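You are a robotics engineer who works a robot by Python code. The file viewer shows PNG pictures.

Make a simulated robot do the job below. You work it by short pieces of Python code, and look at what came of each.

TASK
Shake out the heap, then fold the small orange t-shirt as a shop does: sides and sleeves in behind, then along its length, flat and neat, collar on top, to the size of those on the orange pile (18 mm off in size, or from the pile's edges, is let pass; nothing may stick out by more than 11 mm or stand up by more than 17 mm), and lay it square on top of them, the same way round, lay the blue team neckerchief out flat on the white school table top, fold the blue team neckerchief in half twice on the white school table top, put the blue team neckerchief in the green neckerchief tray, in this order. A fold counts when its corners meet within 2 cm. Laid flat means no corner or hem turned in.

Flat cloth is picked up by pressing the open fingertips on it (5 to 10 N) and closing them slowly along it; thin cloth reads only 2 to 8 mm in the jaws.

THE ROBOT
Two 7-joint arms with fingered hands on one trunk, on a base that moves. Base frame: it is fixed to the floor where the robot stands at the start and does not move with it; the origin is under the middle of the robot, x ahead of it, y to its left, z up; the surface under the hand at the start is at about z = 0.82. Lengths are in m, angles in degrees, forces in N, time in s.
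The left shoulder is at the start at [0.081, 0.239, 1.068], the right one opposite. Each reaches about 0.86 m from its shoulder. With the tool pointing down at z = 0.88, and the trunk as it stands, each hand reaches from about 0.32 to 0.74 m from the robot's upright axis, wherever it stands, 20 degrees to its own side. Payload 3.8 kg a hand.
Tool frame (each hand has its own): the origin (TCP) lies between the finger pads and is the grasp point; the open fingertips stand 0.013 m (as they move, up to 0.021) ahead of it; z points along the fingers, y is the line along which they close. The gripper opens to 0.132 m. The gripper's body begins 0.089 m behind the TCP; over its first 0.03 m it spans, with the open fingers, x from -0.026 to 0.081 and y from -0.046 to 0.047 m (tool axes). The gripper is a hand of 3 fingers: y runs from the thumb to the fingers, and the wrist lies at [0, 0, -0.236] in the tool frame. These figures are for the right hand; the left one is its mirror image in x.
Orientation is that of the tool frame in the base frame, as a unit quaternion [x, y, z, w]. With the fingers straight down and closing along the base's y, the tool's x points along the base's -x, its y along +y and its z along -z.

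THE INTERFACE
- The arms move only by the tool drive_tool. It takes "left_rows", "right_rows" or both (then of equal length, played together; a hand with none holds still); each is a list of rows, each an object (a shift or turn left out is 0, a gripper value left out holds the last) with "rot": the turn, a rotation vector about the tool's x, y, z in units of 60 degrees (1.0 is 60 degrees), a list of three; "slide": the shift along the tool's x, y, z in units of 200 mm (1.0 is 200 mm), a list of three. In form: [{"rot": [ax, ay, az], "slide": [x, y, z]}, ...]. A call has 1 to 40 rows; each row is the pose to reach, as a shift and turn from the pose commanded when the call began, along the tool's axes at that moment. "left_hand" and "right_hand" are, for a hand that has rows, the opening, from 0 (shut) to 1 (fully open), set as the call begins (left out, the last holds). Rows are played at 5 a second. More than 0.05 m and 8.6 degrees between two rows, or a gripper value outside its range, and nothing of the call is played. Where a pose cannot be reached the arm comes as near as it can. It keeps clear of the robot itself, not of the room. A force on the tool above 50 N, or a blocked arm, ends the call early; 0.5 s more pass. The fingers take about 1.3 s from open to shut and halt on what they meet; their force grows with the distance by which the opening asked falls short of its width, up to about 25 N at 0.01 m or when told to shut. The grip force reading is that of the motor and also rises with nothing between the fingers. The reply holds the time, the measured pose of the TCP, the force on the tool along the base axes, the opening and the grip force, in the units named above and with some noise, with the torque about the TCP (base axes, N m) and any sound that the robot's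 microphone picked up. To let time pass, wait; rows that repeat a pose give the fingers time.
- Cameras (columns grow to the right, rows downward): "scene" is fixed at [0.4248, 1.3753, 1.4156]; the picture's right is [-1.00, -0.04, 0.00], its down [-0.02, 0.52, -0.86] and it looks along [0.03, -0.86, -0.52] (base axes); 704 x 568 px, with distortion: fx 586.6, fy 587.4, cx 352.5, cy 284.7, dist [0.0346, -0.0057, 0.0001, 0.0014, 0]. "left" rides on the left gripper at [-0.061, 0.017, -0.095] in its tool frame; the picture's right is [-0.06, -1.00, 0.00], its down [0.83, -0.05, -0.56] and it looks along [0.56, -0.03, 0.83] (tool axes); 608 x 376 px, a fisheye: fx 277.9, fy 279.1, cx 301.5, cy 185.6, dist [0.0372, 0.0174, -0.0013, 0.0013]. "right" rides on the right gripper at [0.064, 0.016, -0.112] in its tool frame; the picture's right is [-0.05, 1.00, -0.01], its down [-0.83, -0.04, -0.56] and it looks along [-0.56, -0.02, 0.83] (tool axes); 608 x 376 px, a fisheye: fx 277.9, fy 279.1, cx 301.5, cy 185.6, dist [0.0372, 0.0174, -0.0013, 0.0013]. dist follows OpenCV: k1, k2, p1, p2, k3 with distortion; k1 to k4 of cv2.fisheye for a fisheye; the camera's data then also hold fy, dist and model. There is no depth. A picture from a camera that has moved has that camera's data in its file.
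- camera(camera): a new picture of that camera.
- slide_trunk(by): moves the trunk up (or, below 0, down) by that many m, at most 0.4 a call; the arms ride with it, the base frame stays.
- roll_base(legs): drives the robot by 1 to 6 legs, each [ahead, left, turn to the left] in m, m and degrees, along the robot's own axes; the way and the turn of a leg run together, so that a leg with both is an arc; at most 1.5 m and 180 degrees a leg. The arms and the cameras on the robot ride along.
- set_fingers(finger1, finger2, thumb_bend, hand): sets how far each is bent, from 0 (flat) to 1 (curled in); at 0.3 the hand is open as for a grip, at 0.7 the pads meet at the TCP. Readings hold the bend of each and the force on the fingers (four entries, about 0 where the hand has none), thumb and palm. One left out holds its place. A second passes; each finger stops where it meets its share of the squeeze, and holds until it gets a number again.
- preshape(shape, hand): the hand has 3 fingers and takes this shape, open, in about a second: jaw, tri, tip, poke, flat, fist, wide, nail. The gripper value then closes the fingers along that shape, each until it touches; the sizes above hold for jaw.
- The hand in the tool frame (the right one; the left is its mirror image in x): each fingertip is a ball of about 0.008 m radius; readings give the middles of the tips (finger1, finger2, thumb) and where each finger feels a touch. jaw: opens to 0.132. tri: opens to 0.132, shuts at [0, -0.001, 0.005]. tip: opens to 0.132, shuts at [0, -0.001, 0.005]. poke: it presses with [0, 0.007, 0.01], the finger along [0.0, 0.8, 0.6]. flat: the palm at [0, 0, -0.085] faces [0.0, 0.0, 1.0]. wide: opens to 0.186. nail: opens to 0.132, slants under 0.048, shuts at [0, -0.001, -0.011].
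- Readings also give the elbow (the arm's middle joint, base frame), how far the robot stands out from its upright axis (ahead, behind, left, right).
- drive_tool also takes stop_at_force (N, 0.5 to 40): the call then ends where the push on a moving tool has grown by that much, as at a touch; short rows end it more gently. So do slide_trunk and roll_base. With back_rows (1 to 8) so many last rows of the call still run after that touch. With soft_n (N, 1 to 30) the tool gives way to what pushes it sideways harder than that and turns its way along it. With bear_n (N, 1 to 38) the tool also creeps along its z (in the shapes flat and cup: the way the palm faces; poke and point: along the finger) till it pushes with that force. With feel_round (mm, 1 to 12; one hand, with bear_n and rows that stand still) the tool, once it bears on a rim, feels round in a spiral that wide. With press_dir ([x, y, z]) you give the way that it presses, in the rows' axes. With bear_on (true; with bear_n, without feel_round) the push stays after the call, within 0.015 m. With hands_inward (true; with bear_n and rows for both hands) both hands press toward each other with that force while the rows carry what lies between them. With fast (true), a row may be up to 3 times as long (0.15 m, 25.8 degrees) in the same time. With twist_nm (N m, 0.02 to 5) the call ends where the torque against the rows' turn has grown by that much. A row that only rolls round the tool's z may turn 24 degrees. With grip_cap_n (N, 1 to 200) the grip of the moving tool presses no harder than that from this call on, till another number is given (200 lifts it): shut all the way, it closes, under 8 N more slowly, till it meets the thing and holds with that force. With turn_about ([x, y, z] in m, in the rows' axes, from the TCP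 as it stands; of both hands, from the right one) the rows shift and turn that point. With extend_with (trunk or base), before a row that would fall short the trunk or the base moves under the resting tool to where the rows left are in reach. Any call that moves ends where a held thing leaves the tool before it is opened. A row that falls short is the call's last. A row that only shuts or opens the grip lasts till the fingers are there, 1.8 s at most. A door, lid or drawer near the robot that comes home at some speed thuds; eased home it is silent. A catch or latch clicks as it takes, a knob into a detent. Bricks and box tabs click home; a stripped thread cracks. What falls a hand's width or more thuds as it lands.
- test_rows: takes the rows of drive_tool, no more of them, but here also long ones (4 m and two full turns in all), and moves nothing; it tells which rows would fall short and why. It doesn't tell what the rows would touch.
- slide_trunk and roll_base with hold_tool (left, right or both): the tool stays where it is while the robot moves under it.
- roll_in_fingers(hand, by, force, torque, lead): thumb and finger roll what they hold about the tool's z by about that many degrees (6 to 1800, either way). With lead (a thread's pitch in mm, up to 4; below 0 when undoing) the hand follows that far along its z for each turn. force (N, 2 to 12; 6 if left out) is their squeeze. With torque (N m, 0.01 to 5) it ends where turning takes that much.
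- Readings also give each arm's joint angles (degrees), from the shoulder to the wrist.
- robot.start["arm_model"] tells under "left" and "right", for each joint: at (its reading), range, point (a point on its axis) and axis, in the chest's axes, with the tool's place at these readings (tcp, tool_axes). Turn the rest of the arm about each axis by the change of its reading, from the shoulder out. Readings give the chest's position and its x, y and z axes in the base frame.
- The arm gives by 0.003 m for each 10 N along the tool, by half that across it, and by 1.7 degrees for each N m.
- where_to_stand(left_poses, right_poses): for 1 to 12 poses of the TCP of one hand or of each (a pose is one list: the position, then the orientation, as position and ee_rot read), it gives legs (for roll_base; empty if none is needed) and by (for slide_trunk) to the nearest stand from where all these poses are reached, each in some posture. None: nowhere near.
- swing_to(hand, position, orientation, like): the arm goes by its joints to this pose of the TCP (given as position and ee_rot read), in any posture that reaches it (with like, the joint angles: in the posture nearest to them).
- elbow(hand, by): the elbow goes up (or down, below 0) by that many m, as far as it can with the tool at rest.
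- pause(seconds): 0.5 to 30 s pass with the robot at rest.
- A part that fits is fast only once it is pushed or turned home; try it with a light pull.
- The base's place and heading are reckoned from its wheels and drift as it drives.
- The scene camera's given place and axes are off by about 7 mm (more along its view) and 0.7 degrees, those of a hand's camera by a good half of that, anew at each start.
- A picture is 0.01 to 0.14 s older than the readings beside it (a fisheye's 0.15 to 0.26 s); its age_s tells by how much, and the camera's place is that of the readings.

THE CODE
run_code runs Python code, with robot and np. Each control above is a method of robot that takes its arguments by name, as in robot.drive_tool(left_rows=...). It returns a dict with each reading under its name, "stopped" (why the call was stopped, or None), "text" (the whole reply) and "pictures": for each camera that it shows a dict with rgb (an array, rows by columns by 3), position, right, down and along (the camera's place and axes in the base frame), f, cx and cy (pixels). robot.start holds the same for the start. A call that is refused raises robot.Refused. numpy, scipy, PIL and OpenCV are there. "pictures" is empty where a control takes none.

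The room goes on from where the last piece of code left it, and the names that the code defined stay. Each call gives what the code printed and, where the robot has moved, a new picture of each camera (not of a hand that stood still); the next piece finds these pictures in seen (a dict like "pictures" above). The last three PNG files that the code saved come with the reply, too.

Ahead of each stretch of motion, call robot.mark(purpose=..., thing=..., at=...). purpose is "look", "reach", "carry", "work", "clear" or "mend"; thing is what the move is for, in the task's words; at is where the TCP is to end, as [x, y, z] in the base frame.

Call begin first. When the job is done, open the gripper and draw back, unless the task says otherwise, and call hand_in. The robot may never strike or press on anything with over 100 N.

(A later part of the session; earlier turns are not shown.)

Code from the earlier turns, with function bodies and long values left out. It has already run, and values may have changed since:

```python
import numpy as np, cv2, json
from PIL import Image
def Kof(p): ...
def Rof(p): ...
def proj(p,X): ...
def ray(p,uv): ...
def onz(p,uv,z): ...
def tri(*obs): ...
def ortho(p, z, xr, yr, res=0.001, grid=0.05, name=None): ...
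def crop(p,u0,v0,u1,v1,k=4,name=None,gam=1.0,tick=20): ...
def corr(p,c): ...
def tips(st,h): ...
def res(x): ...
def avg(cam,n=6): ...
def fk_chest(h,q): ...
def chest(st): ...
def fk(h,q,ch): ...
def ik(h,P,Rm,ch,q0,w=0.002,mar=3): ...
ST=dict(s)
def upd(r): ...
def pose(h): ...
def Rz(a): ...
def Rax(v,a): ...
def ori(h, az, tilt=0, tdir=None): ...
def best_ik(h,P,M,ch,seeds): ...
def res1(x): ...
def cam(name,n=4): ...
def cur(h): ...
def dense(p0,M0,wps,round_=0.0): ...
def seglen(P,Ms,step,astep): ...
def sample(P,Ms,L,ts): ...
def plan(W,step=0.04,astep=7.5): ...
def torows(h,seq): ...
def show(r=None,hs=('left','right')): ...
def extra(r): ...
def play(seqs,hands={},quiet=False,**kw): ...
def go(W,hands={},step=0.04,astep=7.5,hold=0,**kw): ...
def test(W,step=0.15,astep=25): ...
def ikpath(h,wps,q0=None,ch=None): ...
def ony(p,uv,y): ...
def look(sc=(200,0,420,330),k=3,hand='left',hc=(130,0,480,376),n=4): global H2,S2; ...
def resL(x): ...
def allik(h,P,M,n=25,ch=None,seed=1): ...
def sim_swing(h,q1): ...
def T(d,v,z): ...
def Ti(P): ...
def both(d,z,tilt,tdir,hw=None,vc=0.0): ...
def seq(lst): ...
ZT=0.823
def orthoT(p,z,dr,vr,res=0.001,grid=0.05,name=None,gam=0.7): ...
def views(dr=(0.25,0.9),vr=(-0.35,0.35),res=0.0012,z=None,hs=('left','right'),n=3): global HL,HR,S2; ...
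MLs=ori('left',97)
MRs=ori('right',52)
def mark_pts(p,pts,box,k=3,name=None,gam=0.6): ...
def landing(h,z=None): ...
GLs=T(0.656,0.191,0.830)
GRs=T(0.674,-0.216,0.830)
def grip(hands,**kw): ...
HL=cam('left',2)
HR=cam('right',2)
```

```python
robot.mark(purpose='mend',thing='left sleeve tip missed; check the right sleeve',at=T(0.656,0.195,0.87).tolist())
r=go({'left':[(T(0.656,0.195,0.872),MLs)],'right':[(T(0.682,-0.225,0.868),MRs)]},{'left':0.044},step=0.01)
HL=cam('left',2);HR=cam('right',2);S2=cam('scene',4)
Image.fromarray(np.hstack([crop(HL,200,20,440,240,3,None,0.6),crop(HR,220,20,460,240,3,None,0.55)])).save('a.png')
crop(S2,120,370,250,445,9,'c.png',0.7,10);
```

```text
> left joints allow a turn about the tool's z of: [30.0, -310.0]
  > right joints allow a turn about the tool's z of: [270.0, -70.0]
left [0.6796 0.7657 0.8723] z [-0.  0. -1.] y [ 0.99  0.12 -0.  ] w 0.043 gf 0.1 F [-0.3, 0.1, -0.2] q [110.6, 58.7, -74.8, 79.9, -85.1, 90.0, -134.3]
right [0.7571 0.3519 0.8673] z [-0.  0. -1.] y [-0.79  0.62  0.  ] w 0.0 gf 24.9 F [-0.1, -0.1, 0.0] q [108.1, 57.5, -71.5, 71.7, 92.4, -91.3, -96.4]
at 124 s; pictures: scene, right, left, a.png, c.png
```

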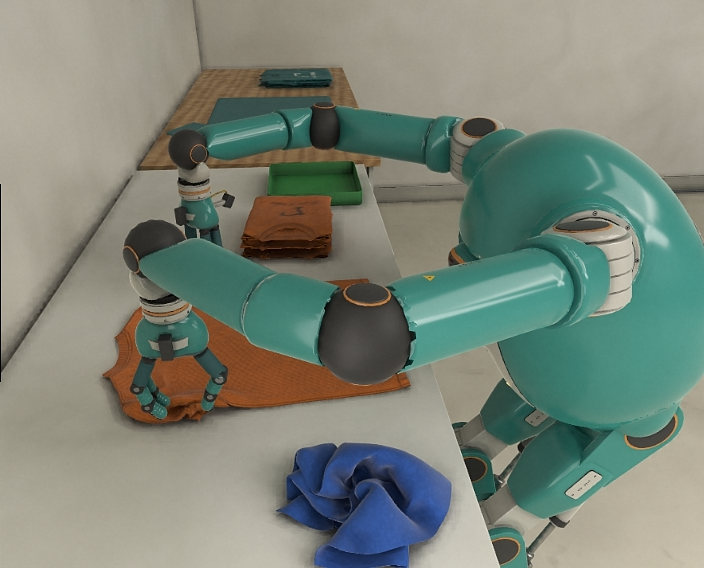

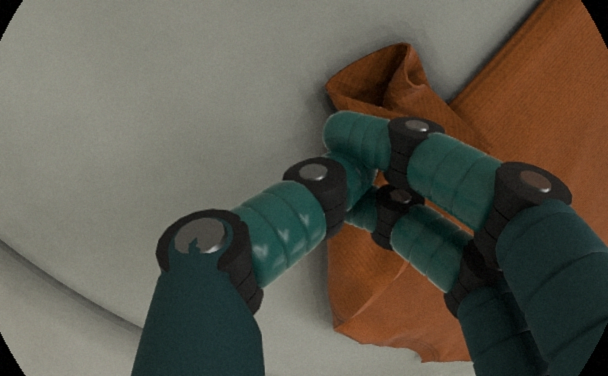

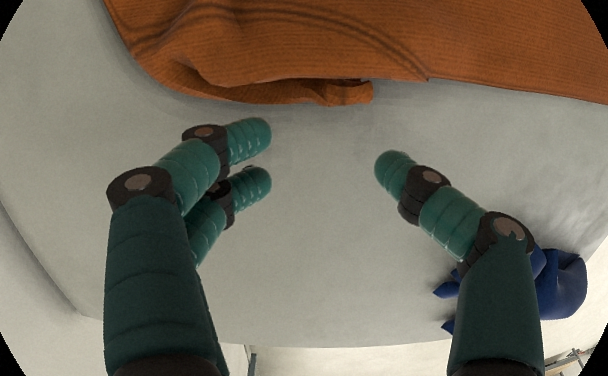

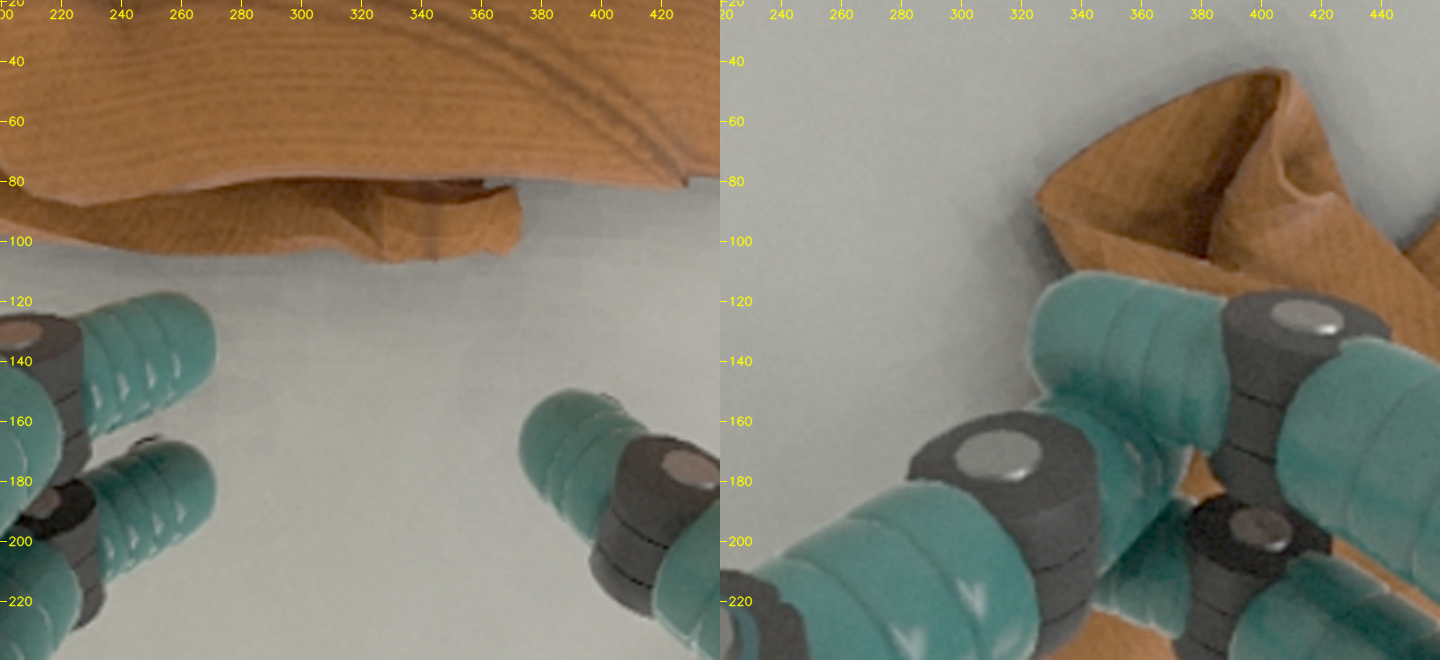

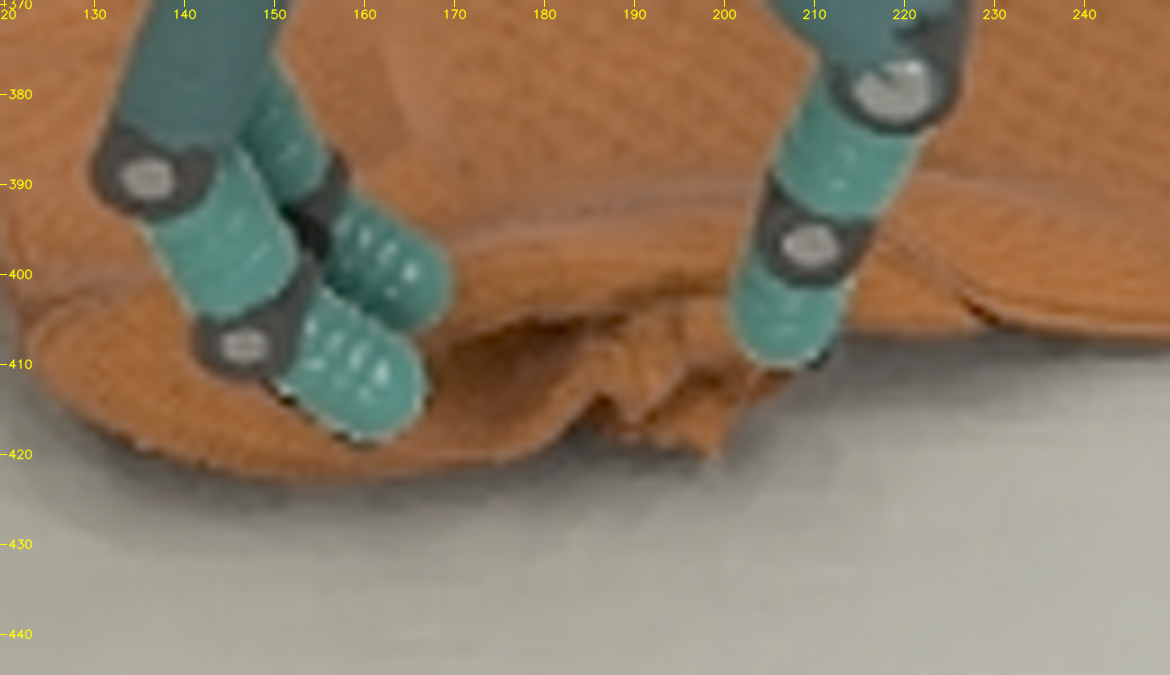

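```python
a=orthoT(HL,0.832,(0.58,0.8),(0.08,0.26),0.0004,0.02,gam=0.6);b=orthoT(S2,0.832,(0.58,0.8),(0.08,0.26),0.0004,0.02);c=orthoT(HR,0.836,(0.58,0.8),(-0.28,-0.10),0.0004,0.02,gam=0.55)
Image.fromarray(np.hstack([a,b,c])).save('a.png')
print(Ti(tri((S2,(198.5,420)),(HL,(372,103)))[0]),Ti(onz(HL,[(300,78),(350,80)],0.85)))
```

```text
[0.6347 0.1797 0.8349] [[0.6657 0.1642 0.85  ]
 [0.644  0.1636 0.85  ]]
at 124 s; pictures: a.png
```

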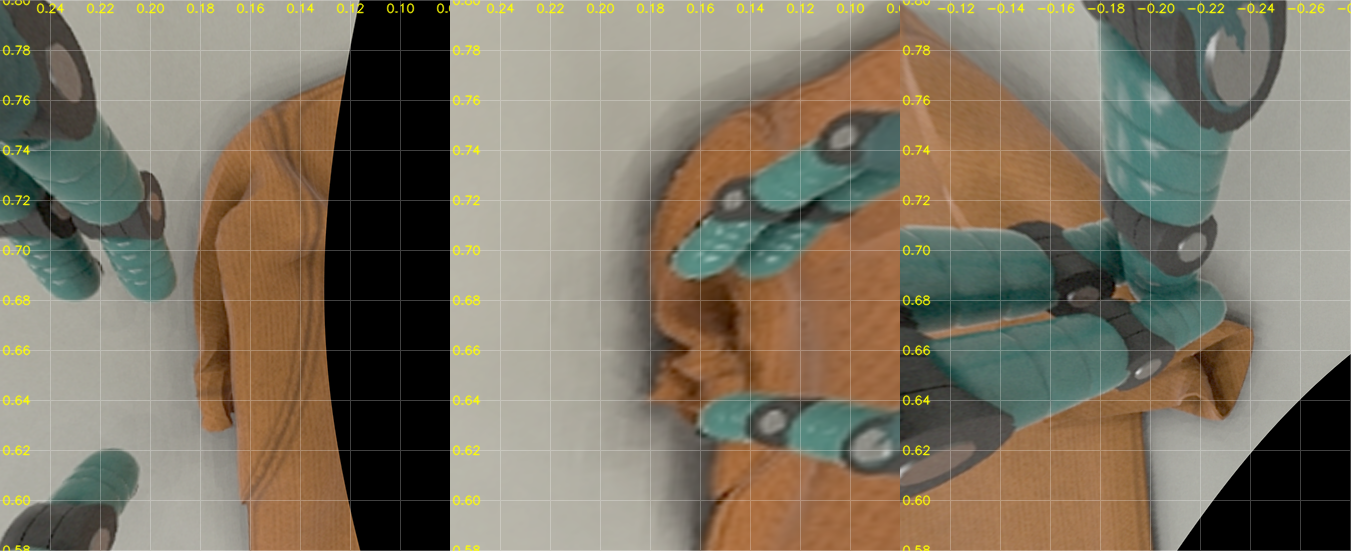

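```python
robot.mark(purpose='work',thing='stroke both sleeves of the t-shirt out flat',at=T(0.674,0.24,0.84).tolist())
r=go({'left':[(T(0.634,0.184,0.862),MLs),(T(0.634,0.183,0.841),MLs)],'right':[(T(0.672,-0.212,0.862),MRs),(T(0.672,-0.212,0.843),MRs)]},step=0.012,quiet=True)
r=play({h:[cur(h)]*4 for h in('left','right')},bear_n=3)
zl=pose('left')[0][2];zr=pose('right')[0][2]
HL=cam('left',2);HR=cam('right',2)
Image.fromarray(np.hstack([crop(HL,160,20,440,240,3,None,0.6),crop(HR,220,20,460,240,3,None,0.55)])).save('a.png')
```

```text
> left joints allow a turn about the tool's z of: [40.0, -300.0]
  > right joints allow a turn about the tool's z of: [260.0, -70.0]
  > left joints allow a turn about the tool's z of: [40.0, -300.0]
  > right joints allow a turn about the tool's z of: [260.0, -70.0]
left [0.6597 0.7506 0.8376] z [ 0.   -0.01 -1.  ] y [ 0.99  0.12 -0.  ] w 0.0433 gf 0.0 F [0.2, 0.3, 1.9] q [107.0, 59.4, -75.2, 86.5, -87.1, 86.1, -129.2]
right [0.7458 0.3643 0.838 ] z [ 0.  0. -1.] y [-0.79  0.62 -0.  ] w 0.0 gf 25.3 F [0.1, 0.1, 1.5] q [105.3, 56.8, -71.7, 75.1, 90.8, -88.7, -93.0]
at 127 s; pictures: scene, right, left, a.png
```

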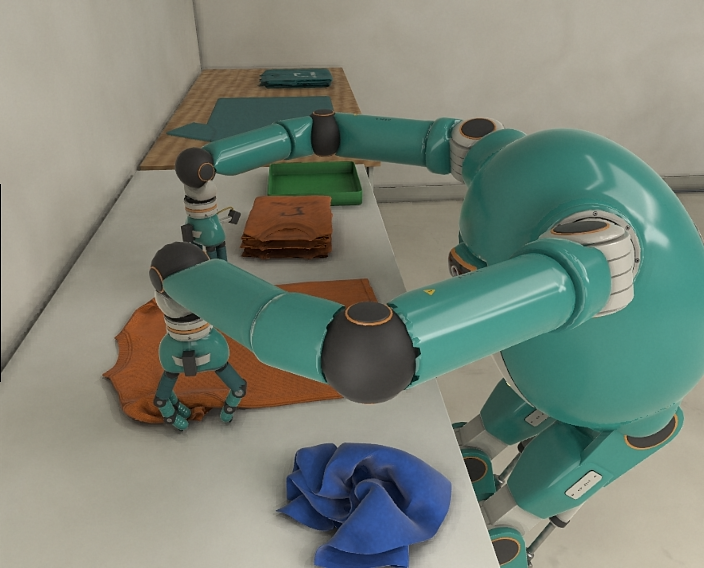

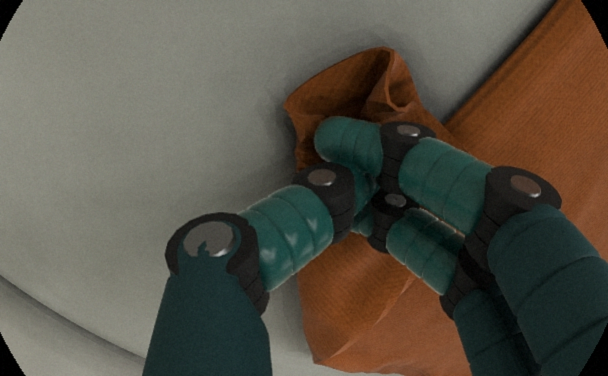

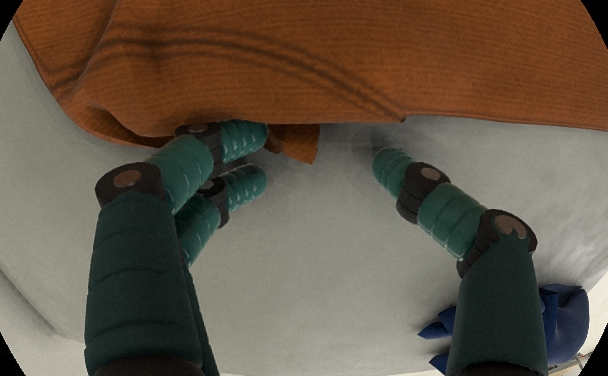

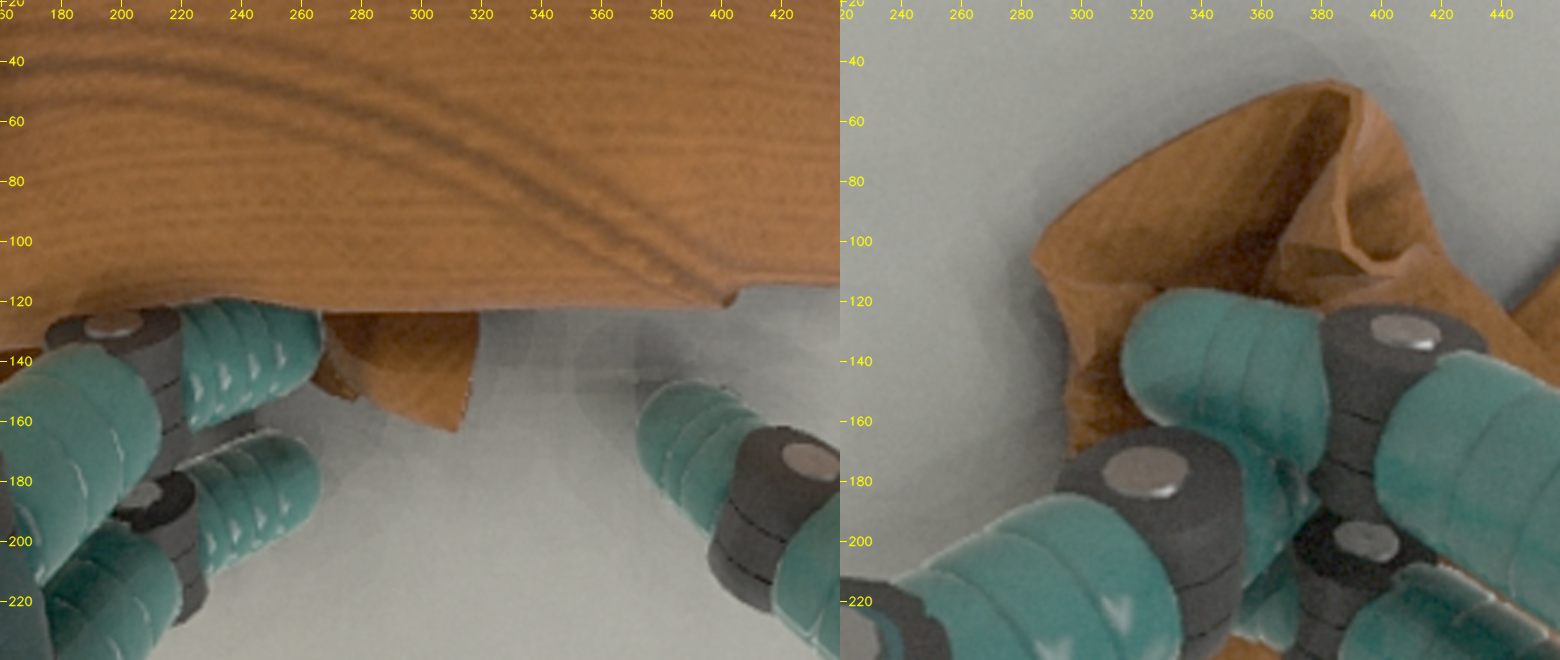

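```python
r=go({'left':[(T(0.642,0.212,zl),MLs),(T(0.672,0.240,zl),MLs)],'right':[(T(0.690,-0.230,zr),MRs),(T(0.712,-0.245,zr),MRs)]},step=0.007,bear_n=3)
views(dr=(0.55,0.85),vr=(-0.3,0.3),res=0.0008);crop(S2,90,260,300,460,4,'c.png',0.75,20);
```

```text
> left joints allow a turn about the tool's z of: [30.0, -310.0]
  > right joints allow a turn about the tool's z of: [270.0, -60.0]
left [0.69   0.8122 0.8371] z [ 0.  0. -1.] y [0.99 0.12 0.  ] w 0.0435 gf 0.1 F [-0.7, -0.9, 2.5] q [106.0, 60.4, -74.8, 75.4, -87.1, 86.5, -141.7]
right [0.7887 0.3354 0.8371] z [-0. -0. -1.] y [-0.79  0.61 -0.  ] w 0.0 gf 25.1 F [-0.4, 0.5, 2.7] q [106.1, 53.0, -71.5, 59.7, 89.9, -89.4, -104.6]
at 129 s; pictures: scene, right, left, a.png, b.png, c.png
```

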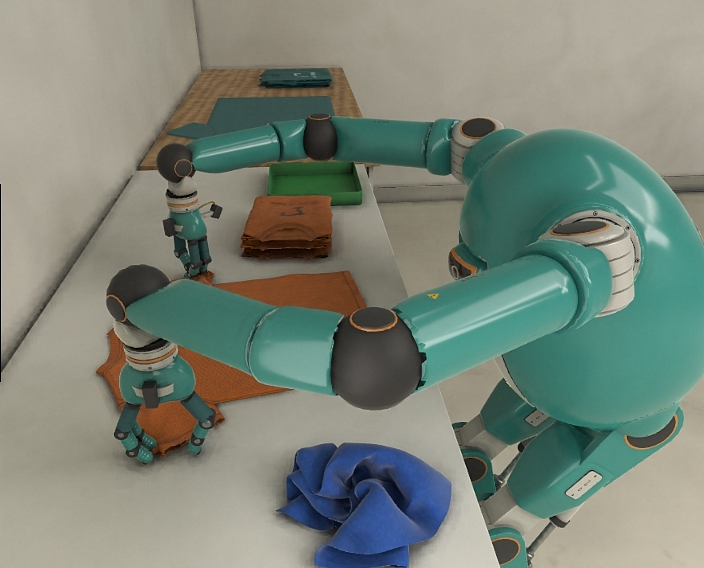

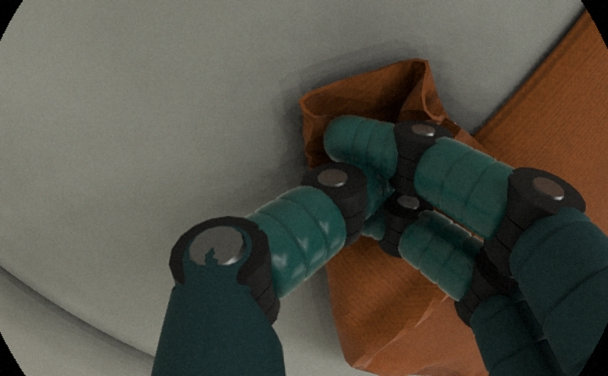

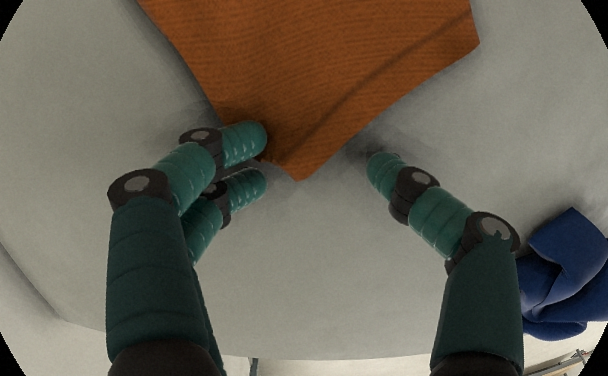

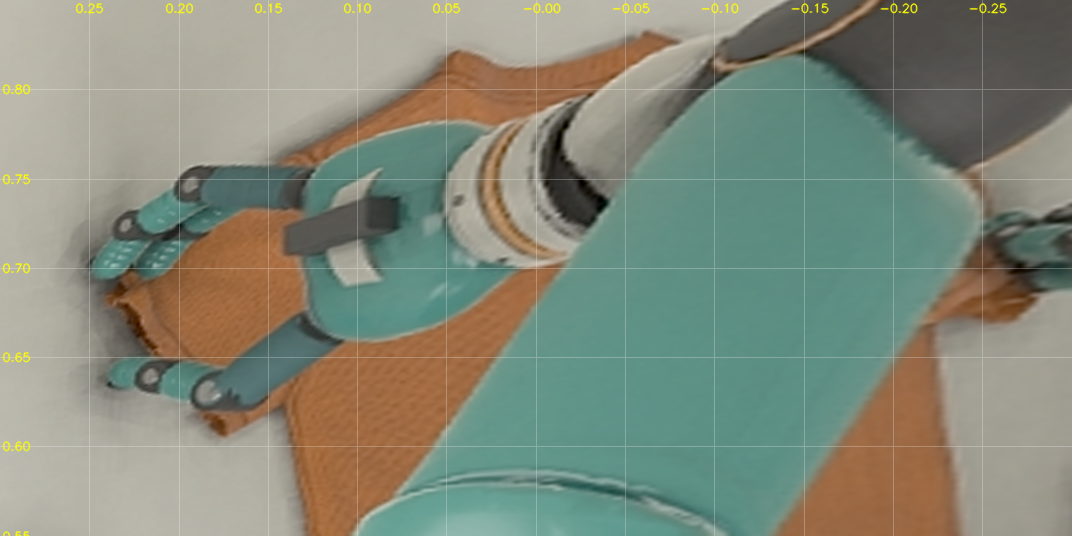

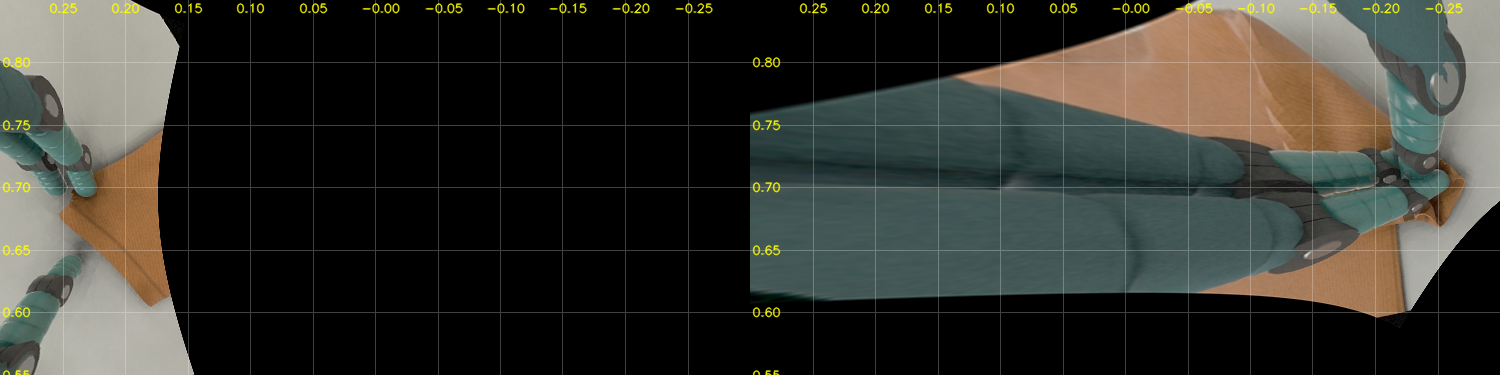

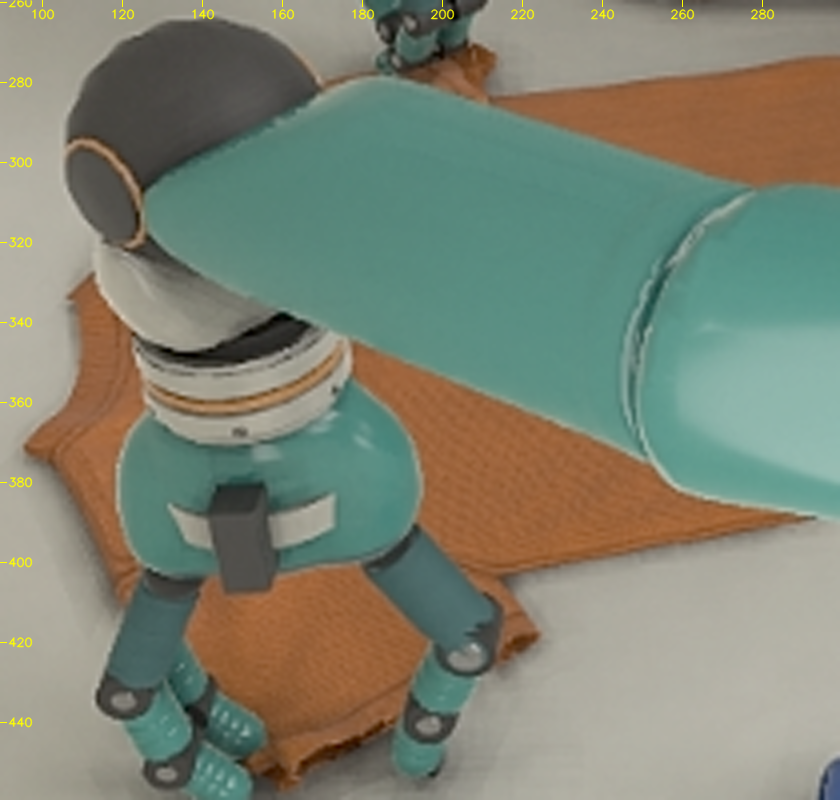

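```python
robot.mark(purpose='mend',thing='right sleeve flipped onto the back of the t-shirt',at=T(0.67,-0.185,0.84).tolist())
r=go({'right':[(T(0.712,-0.245,0.875),MRs),(T(0.685,-0.20,0.915),ori('right',75))]},{'right':0.06},step=0.025)
HR=cam('right',3);S2=cam('scene',4)
orthoT(HR,0.836,(0.56,0.86),(-0.32,0.0),0.0004,0.02,name='a.png',gam=0.55);crop(S2,130,240,270,320,8,'c.png',0.7,10);
```

```text
> right joints allow a turn about the tool's z of: [290.0, -50.0]
right [0.7572 0.3761 0.915 ] z [ 0.  0. -1.] y [-0.97  0.26  0.  ] w 0.0596 gf 0.1 F [-0.1, 1.1, 0.4] q [112.0, 54.2, -67.8, 68.5, 91.9, -97.8, -118.1]
at 131 s; pictures: scene, right, a.png, c.png
```

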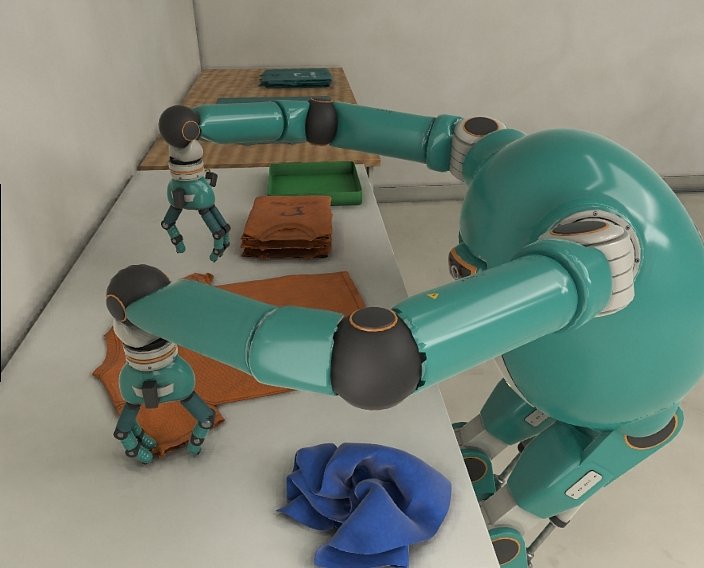

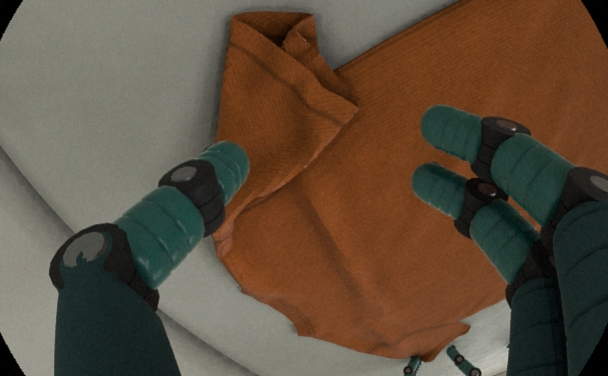

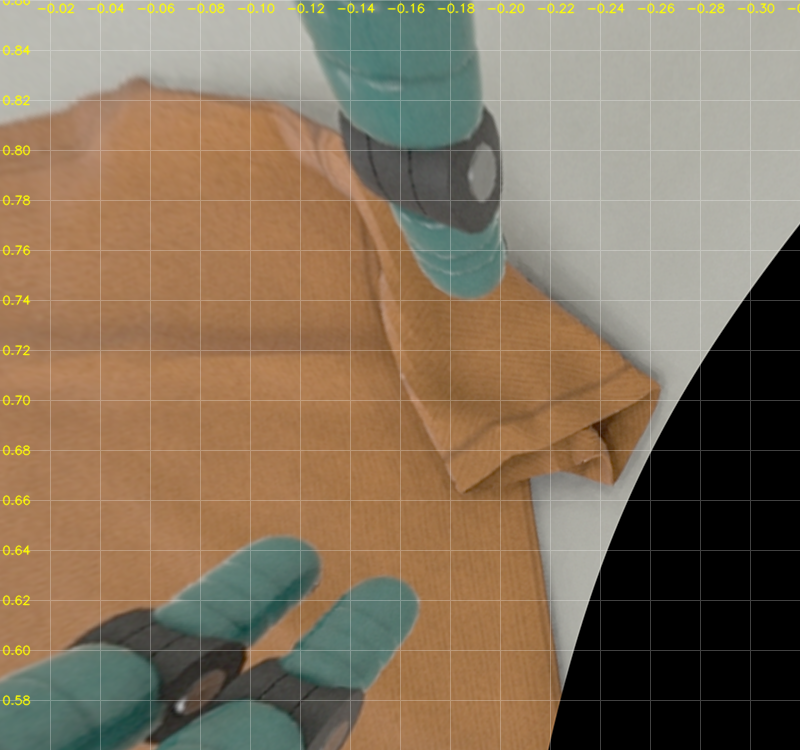

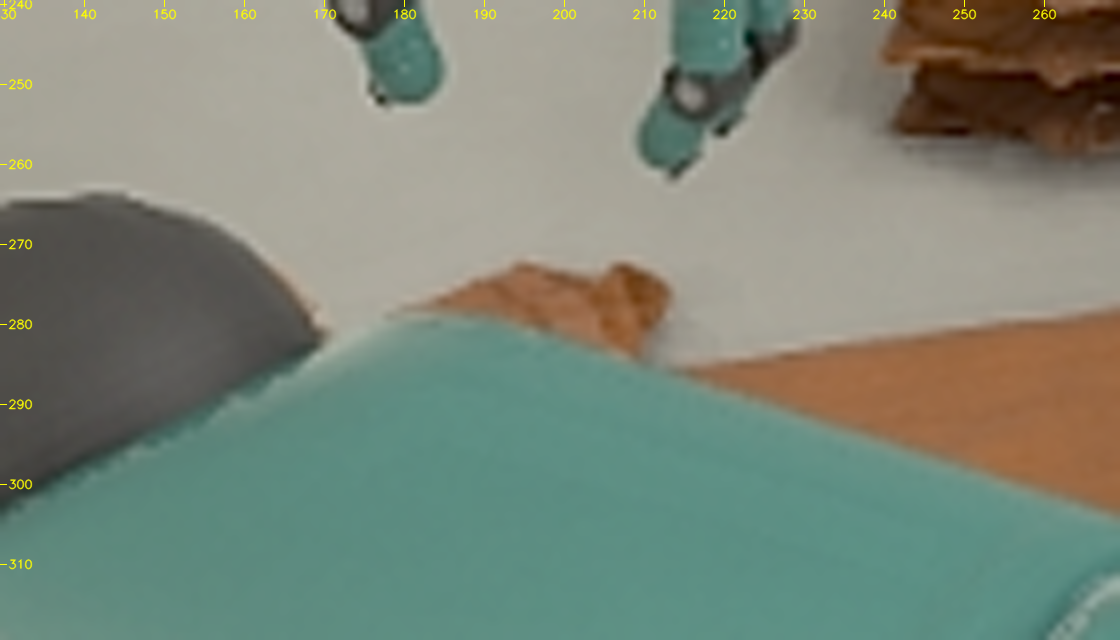

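```python
MRs=ori('right',38)
r=go({'right':[(T(0.688,-0.188,0.87),MRs),(T(0.688,-0.188,0.8415),MRs)]},{'right':0.0},step=0.012)
r=go({'right':[(T(0.700,-0.218,0.841),ori('right',46)),(T(0.722,-0.243,0.841),ori('right',58))]},step=0.008)
HR=cam('right',3);S2=cam('scene',4)
crop(HR,160,0,520,376,3,'a.png',0.55);crop(S2,130,240,270,320,8,'c.png',0.7,10);
```

```text
> right joints allow a turn about the tool's z of: [250.0, -90.0]
right [0.7588 0.3894 0.8418] z [-0. -0. -1.] y [-0.61  0.79 -0.  ] w 0.0027 gf 0.0 F [0.2, -1.1, 2.0] q [106.4, 51.1, -70.2, 68.4, 89.1, -90.7, -80.2]
  > right joints allow a turn about the tool's z of: [280.0, -50.0]
right [0.7985 0.3403 0.8421] z [-0.    0.01 -1.  ] y [-0.85  0.53  0.01] w 0.0 gf 25.2 F [-1.3, 2.2, 3.4] q [107.1, 50.7, -71.0, 54.9, 90.0, -90.1, -113.0]
at 135 s; pictures: scene, right, a.png, c.png
```

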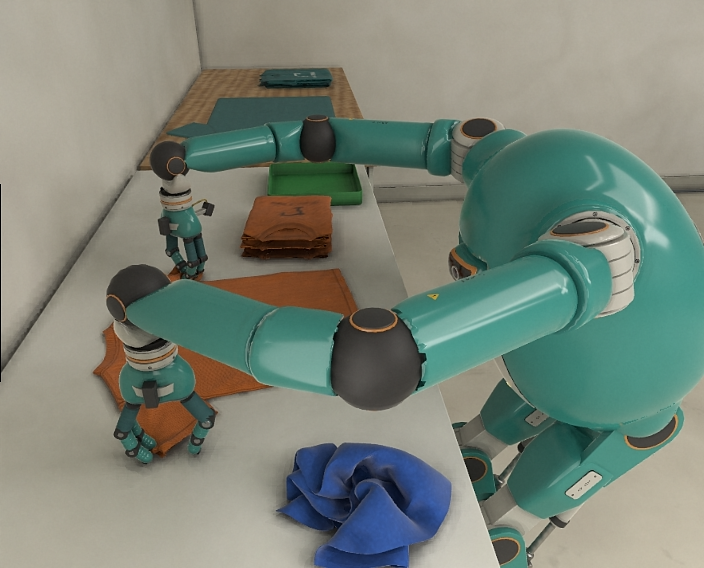

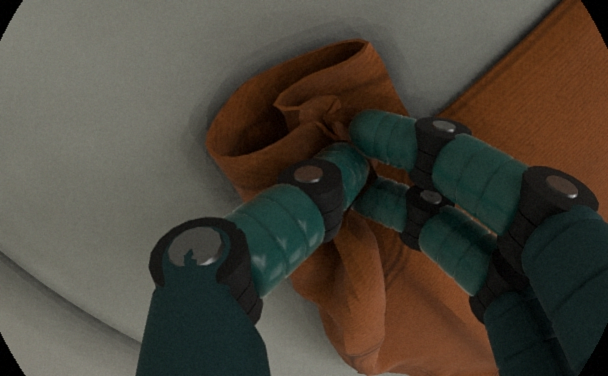

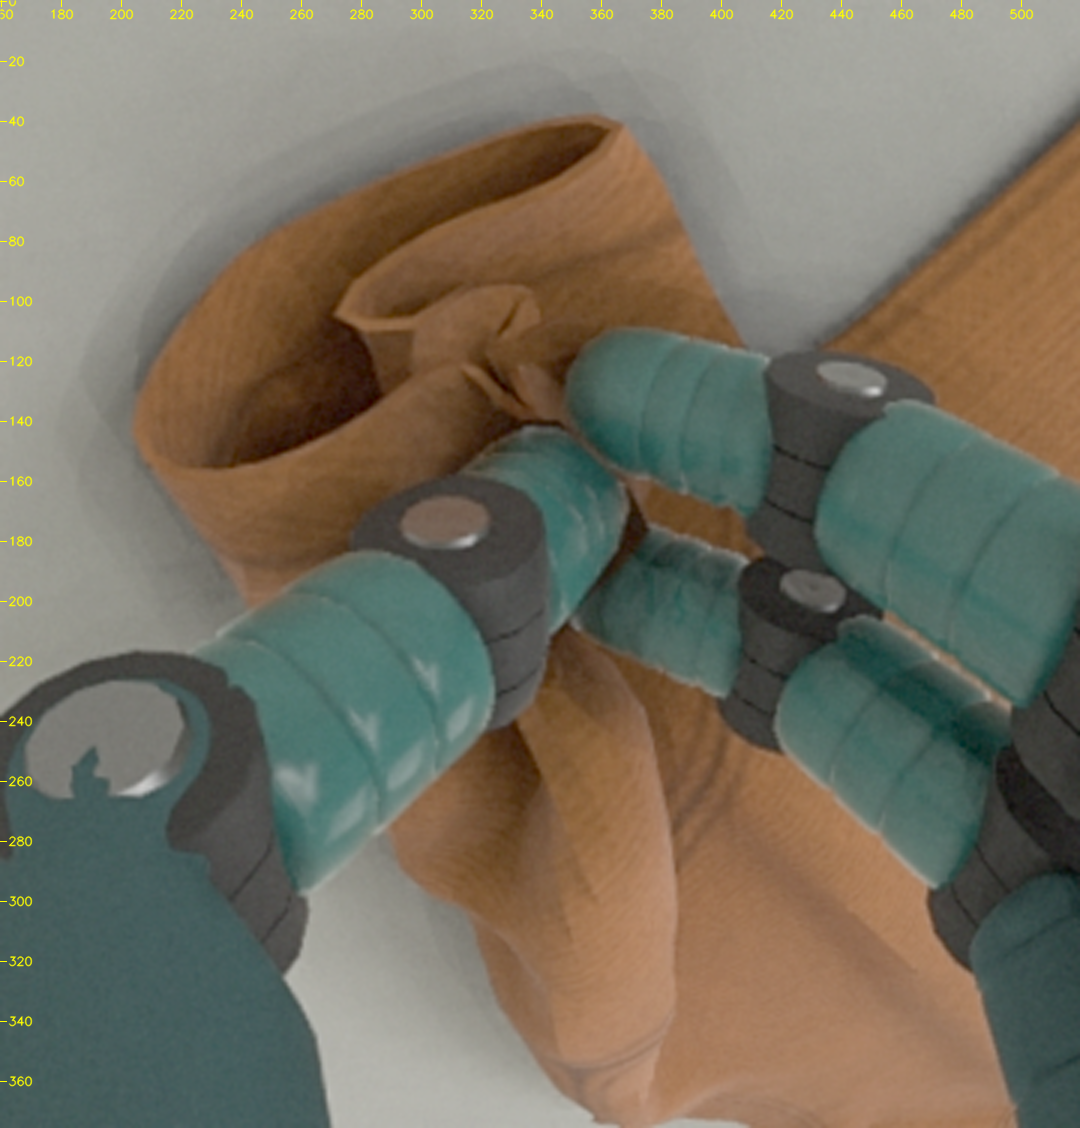

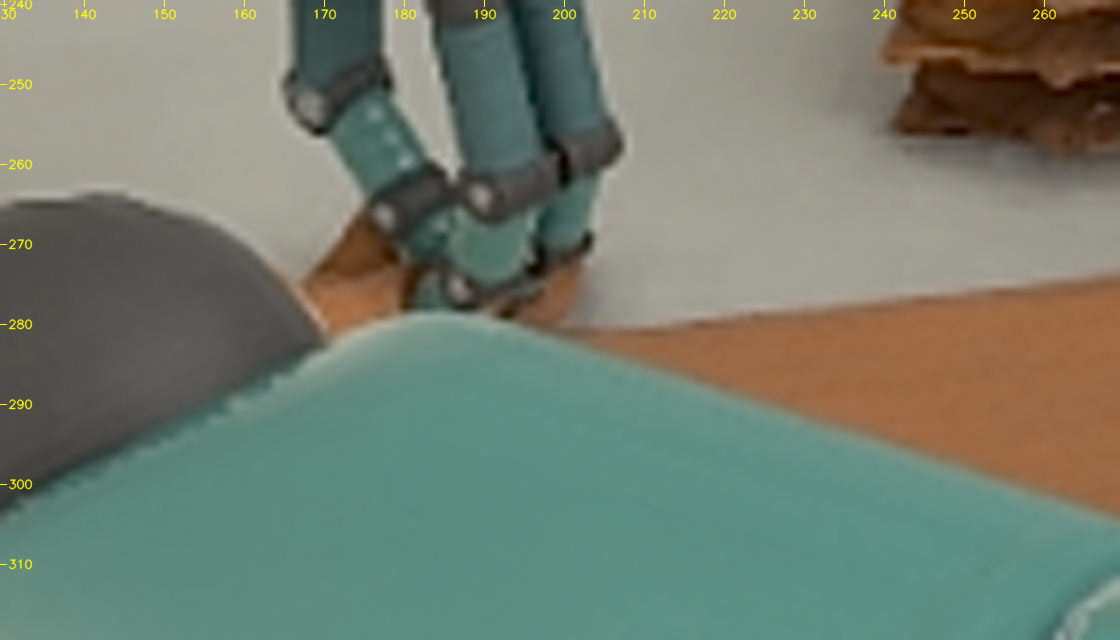

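```python
r=go({'right':[(T(0.728,-0.245,0.875),ori('right',62)),(T(0.745,-0.268,0.87),ori('right',70))]},step=0.012)
HR=cam('right',3);S2=cam('scene',4)
crop(HR,160,0,560,376,3,'a.png',0.55);crop(S2,110,230,250,320,8,'c.png',0.7,10);
```

```text
> right joints allow a turn about the tool's z of: [300.0, -30.0]
right [0.8251 0.3166 0.8689] z [-0. -0. -1.] y [-0.94  0.34  0.  ] w 0.0 gf 25.2 F [-0.4, 1.4, 0.1] q [110.8, 46.9, -70.5, 40.3, 88.9, -93.3, -135.1]
at 137 s; pictures: scene, right, a.png, c.png
```

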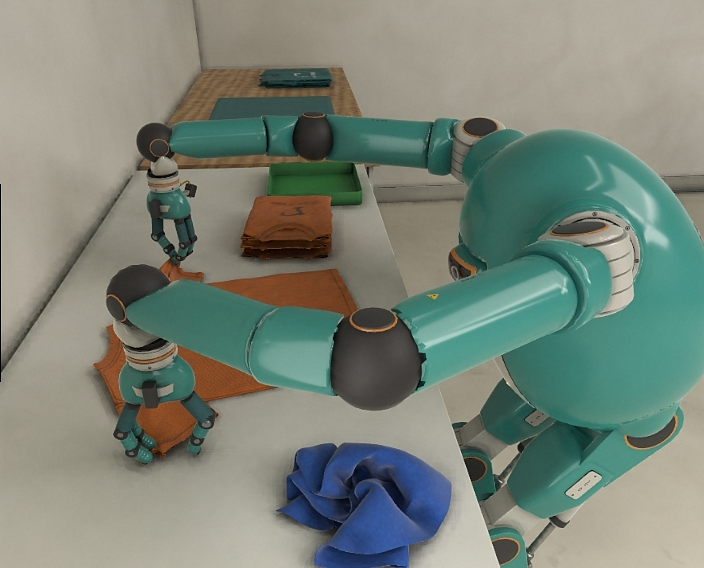

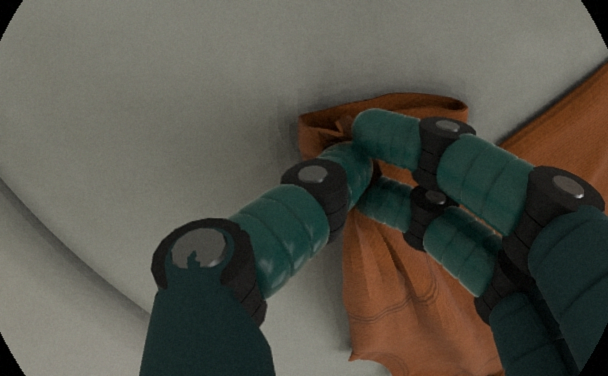

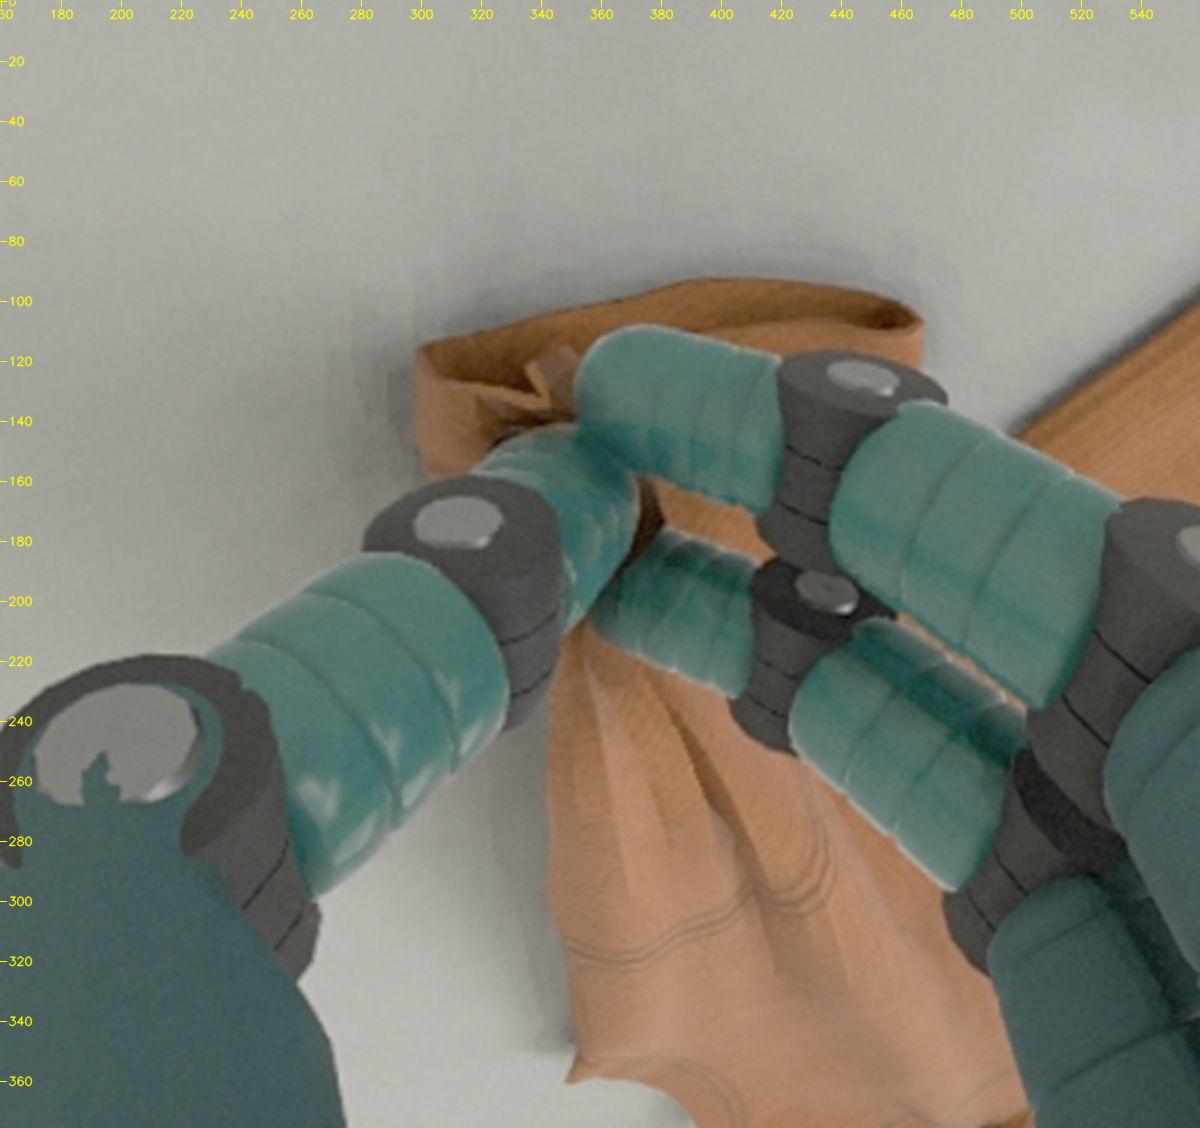

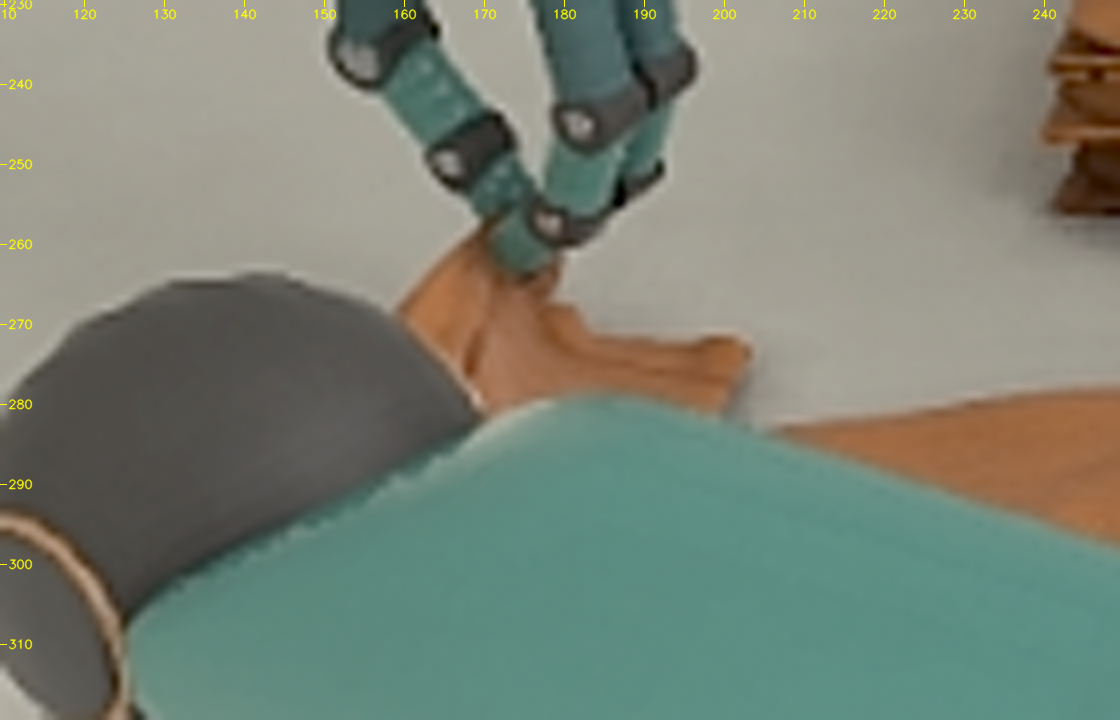

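```python
WL=[(T(0.672,0.24,0.88),MLs),(T(0.55,0.06,1.0),ori('left',100)),(T(0.45,-0.16,1.02),ori('left',104))]
WR=[(T(0.744,-0.266,0.86),None),(T(0.743,-0.265,0.852),None),(T(0.743,-0.265,0.850),None)]
ikpath('left',WL);t=test({'left':WL,'right':WR})
if 'every row' in t['text']:
    robot.mark(purpose='reach',thing='right hem corner of the small orange t-shirt',at=T(0.42,-0.25,0.84).tolist())
    r=go({'left':WL,'right':WR},step=0.04)
    views(dr=(0.28,0.9),vr=(-0.35,0.3),res=0.001,hs=('left',))
```

```text
[0.691 0.812 0.88 ] [ 110.   61.  -74.   75.  -85.   91. -142.] 0.0 0.0
[0.591 0.619 1.   ] [ 127.   51.  -71.   94.  -73.  100. -104.] 0.0 0.0
[0.519 0.388 1.02 ] [140.  18. -71.  76. -70.  97. -82.] 0.0 0.0
every row is in reach
left fingertips at the last pose, as now bent (base frame): [[0.553, 0.383, 1.013], [0.547, 0.406, 1.013], [0.491, 0.379, 1.015]]
right fingertips at the last pose, as now bent (base frame): [[0.815, 0.309, 0.843], [0.824, 0.332, 0.844], [0.829, 0.317, 0.845]]
  > left joints allow a turn about the tool's z of: [90.0, -270.0]
  > right joints allow a turn about the tool's z of: [300.0, -30.0]
left [0.5214 0.3866 1.0184] z [-0.01  0.   -1.  ] y [ 0.97  0.25 -0.01] w 0.0433 gf 0.0 F [-0.1, 0.2, 0.1] q [138.3, 16.9, -69.5, 75.0, -71.5, 99.0, -81.9]
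right [0.8235 0.3195 0.8487] z [-0. -0. -1.] y [-0.94  0.34  0.  ] w 0.0 gf 24.9 F [-0.4, 0.9, 0.2] q [108.6, 46.7, -70.3, 41.8, 88.4, -91.4, -133.9]
at 140 s; pictures: scene, right, left, a.png, b.png
```

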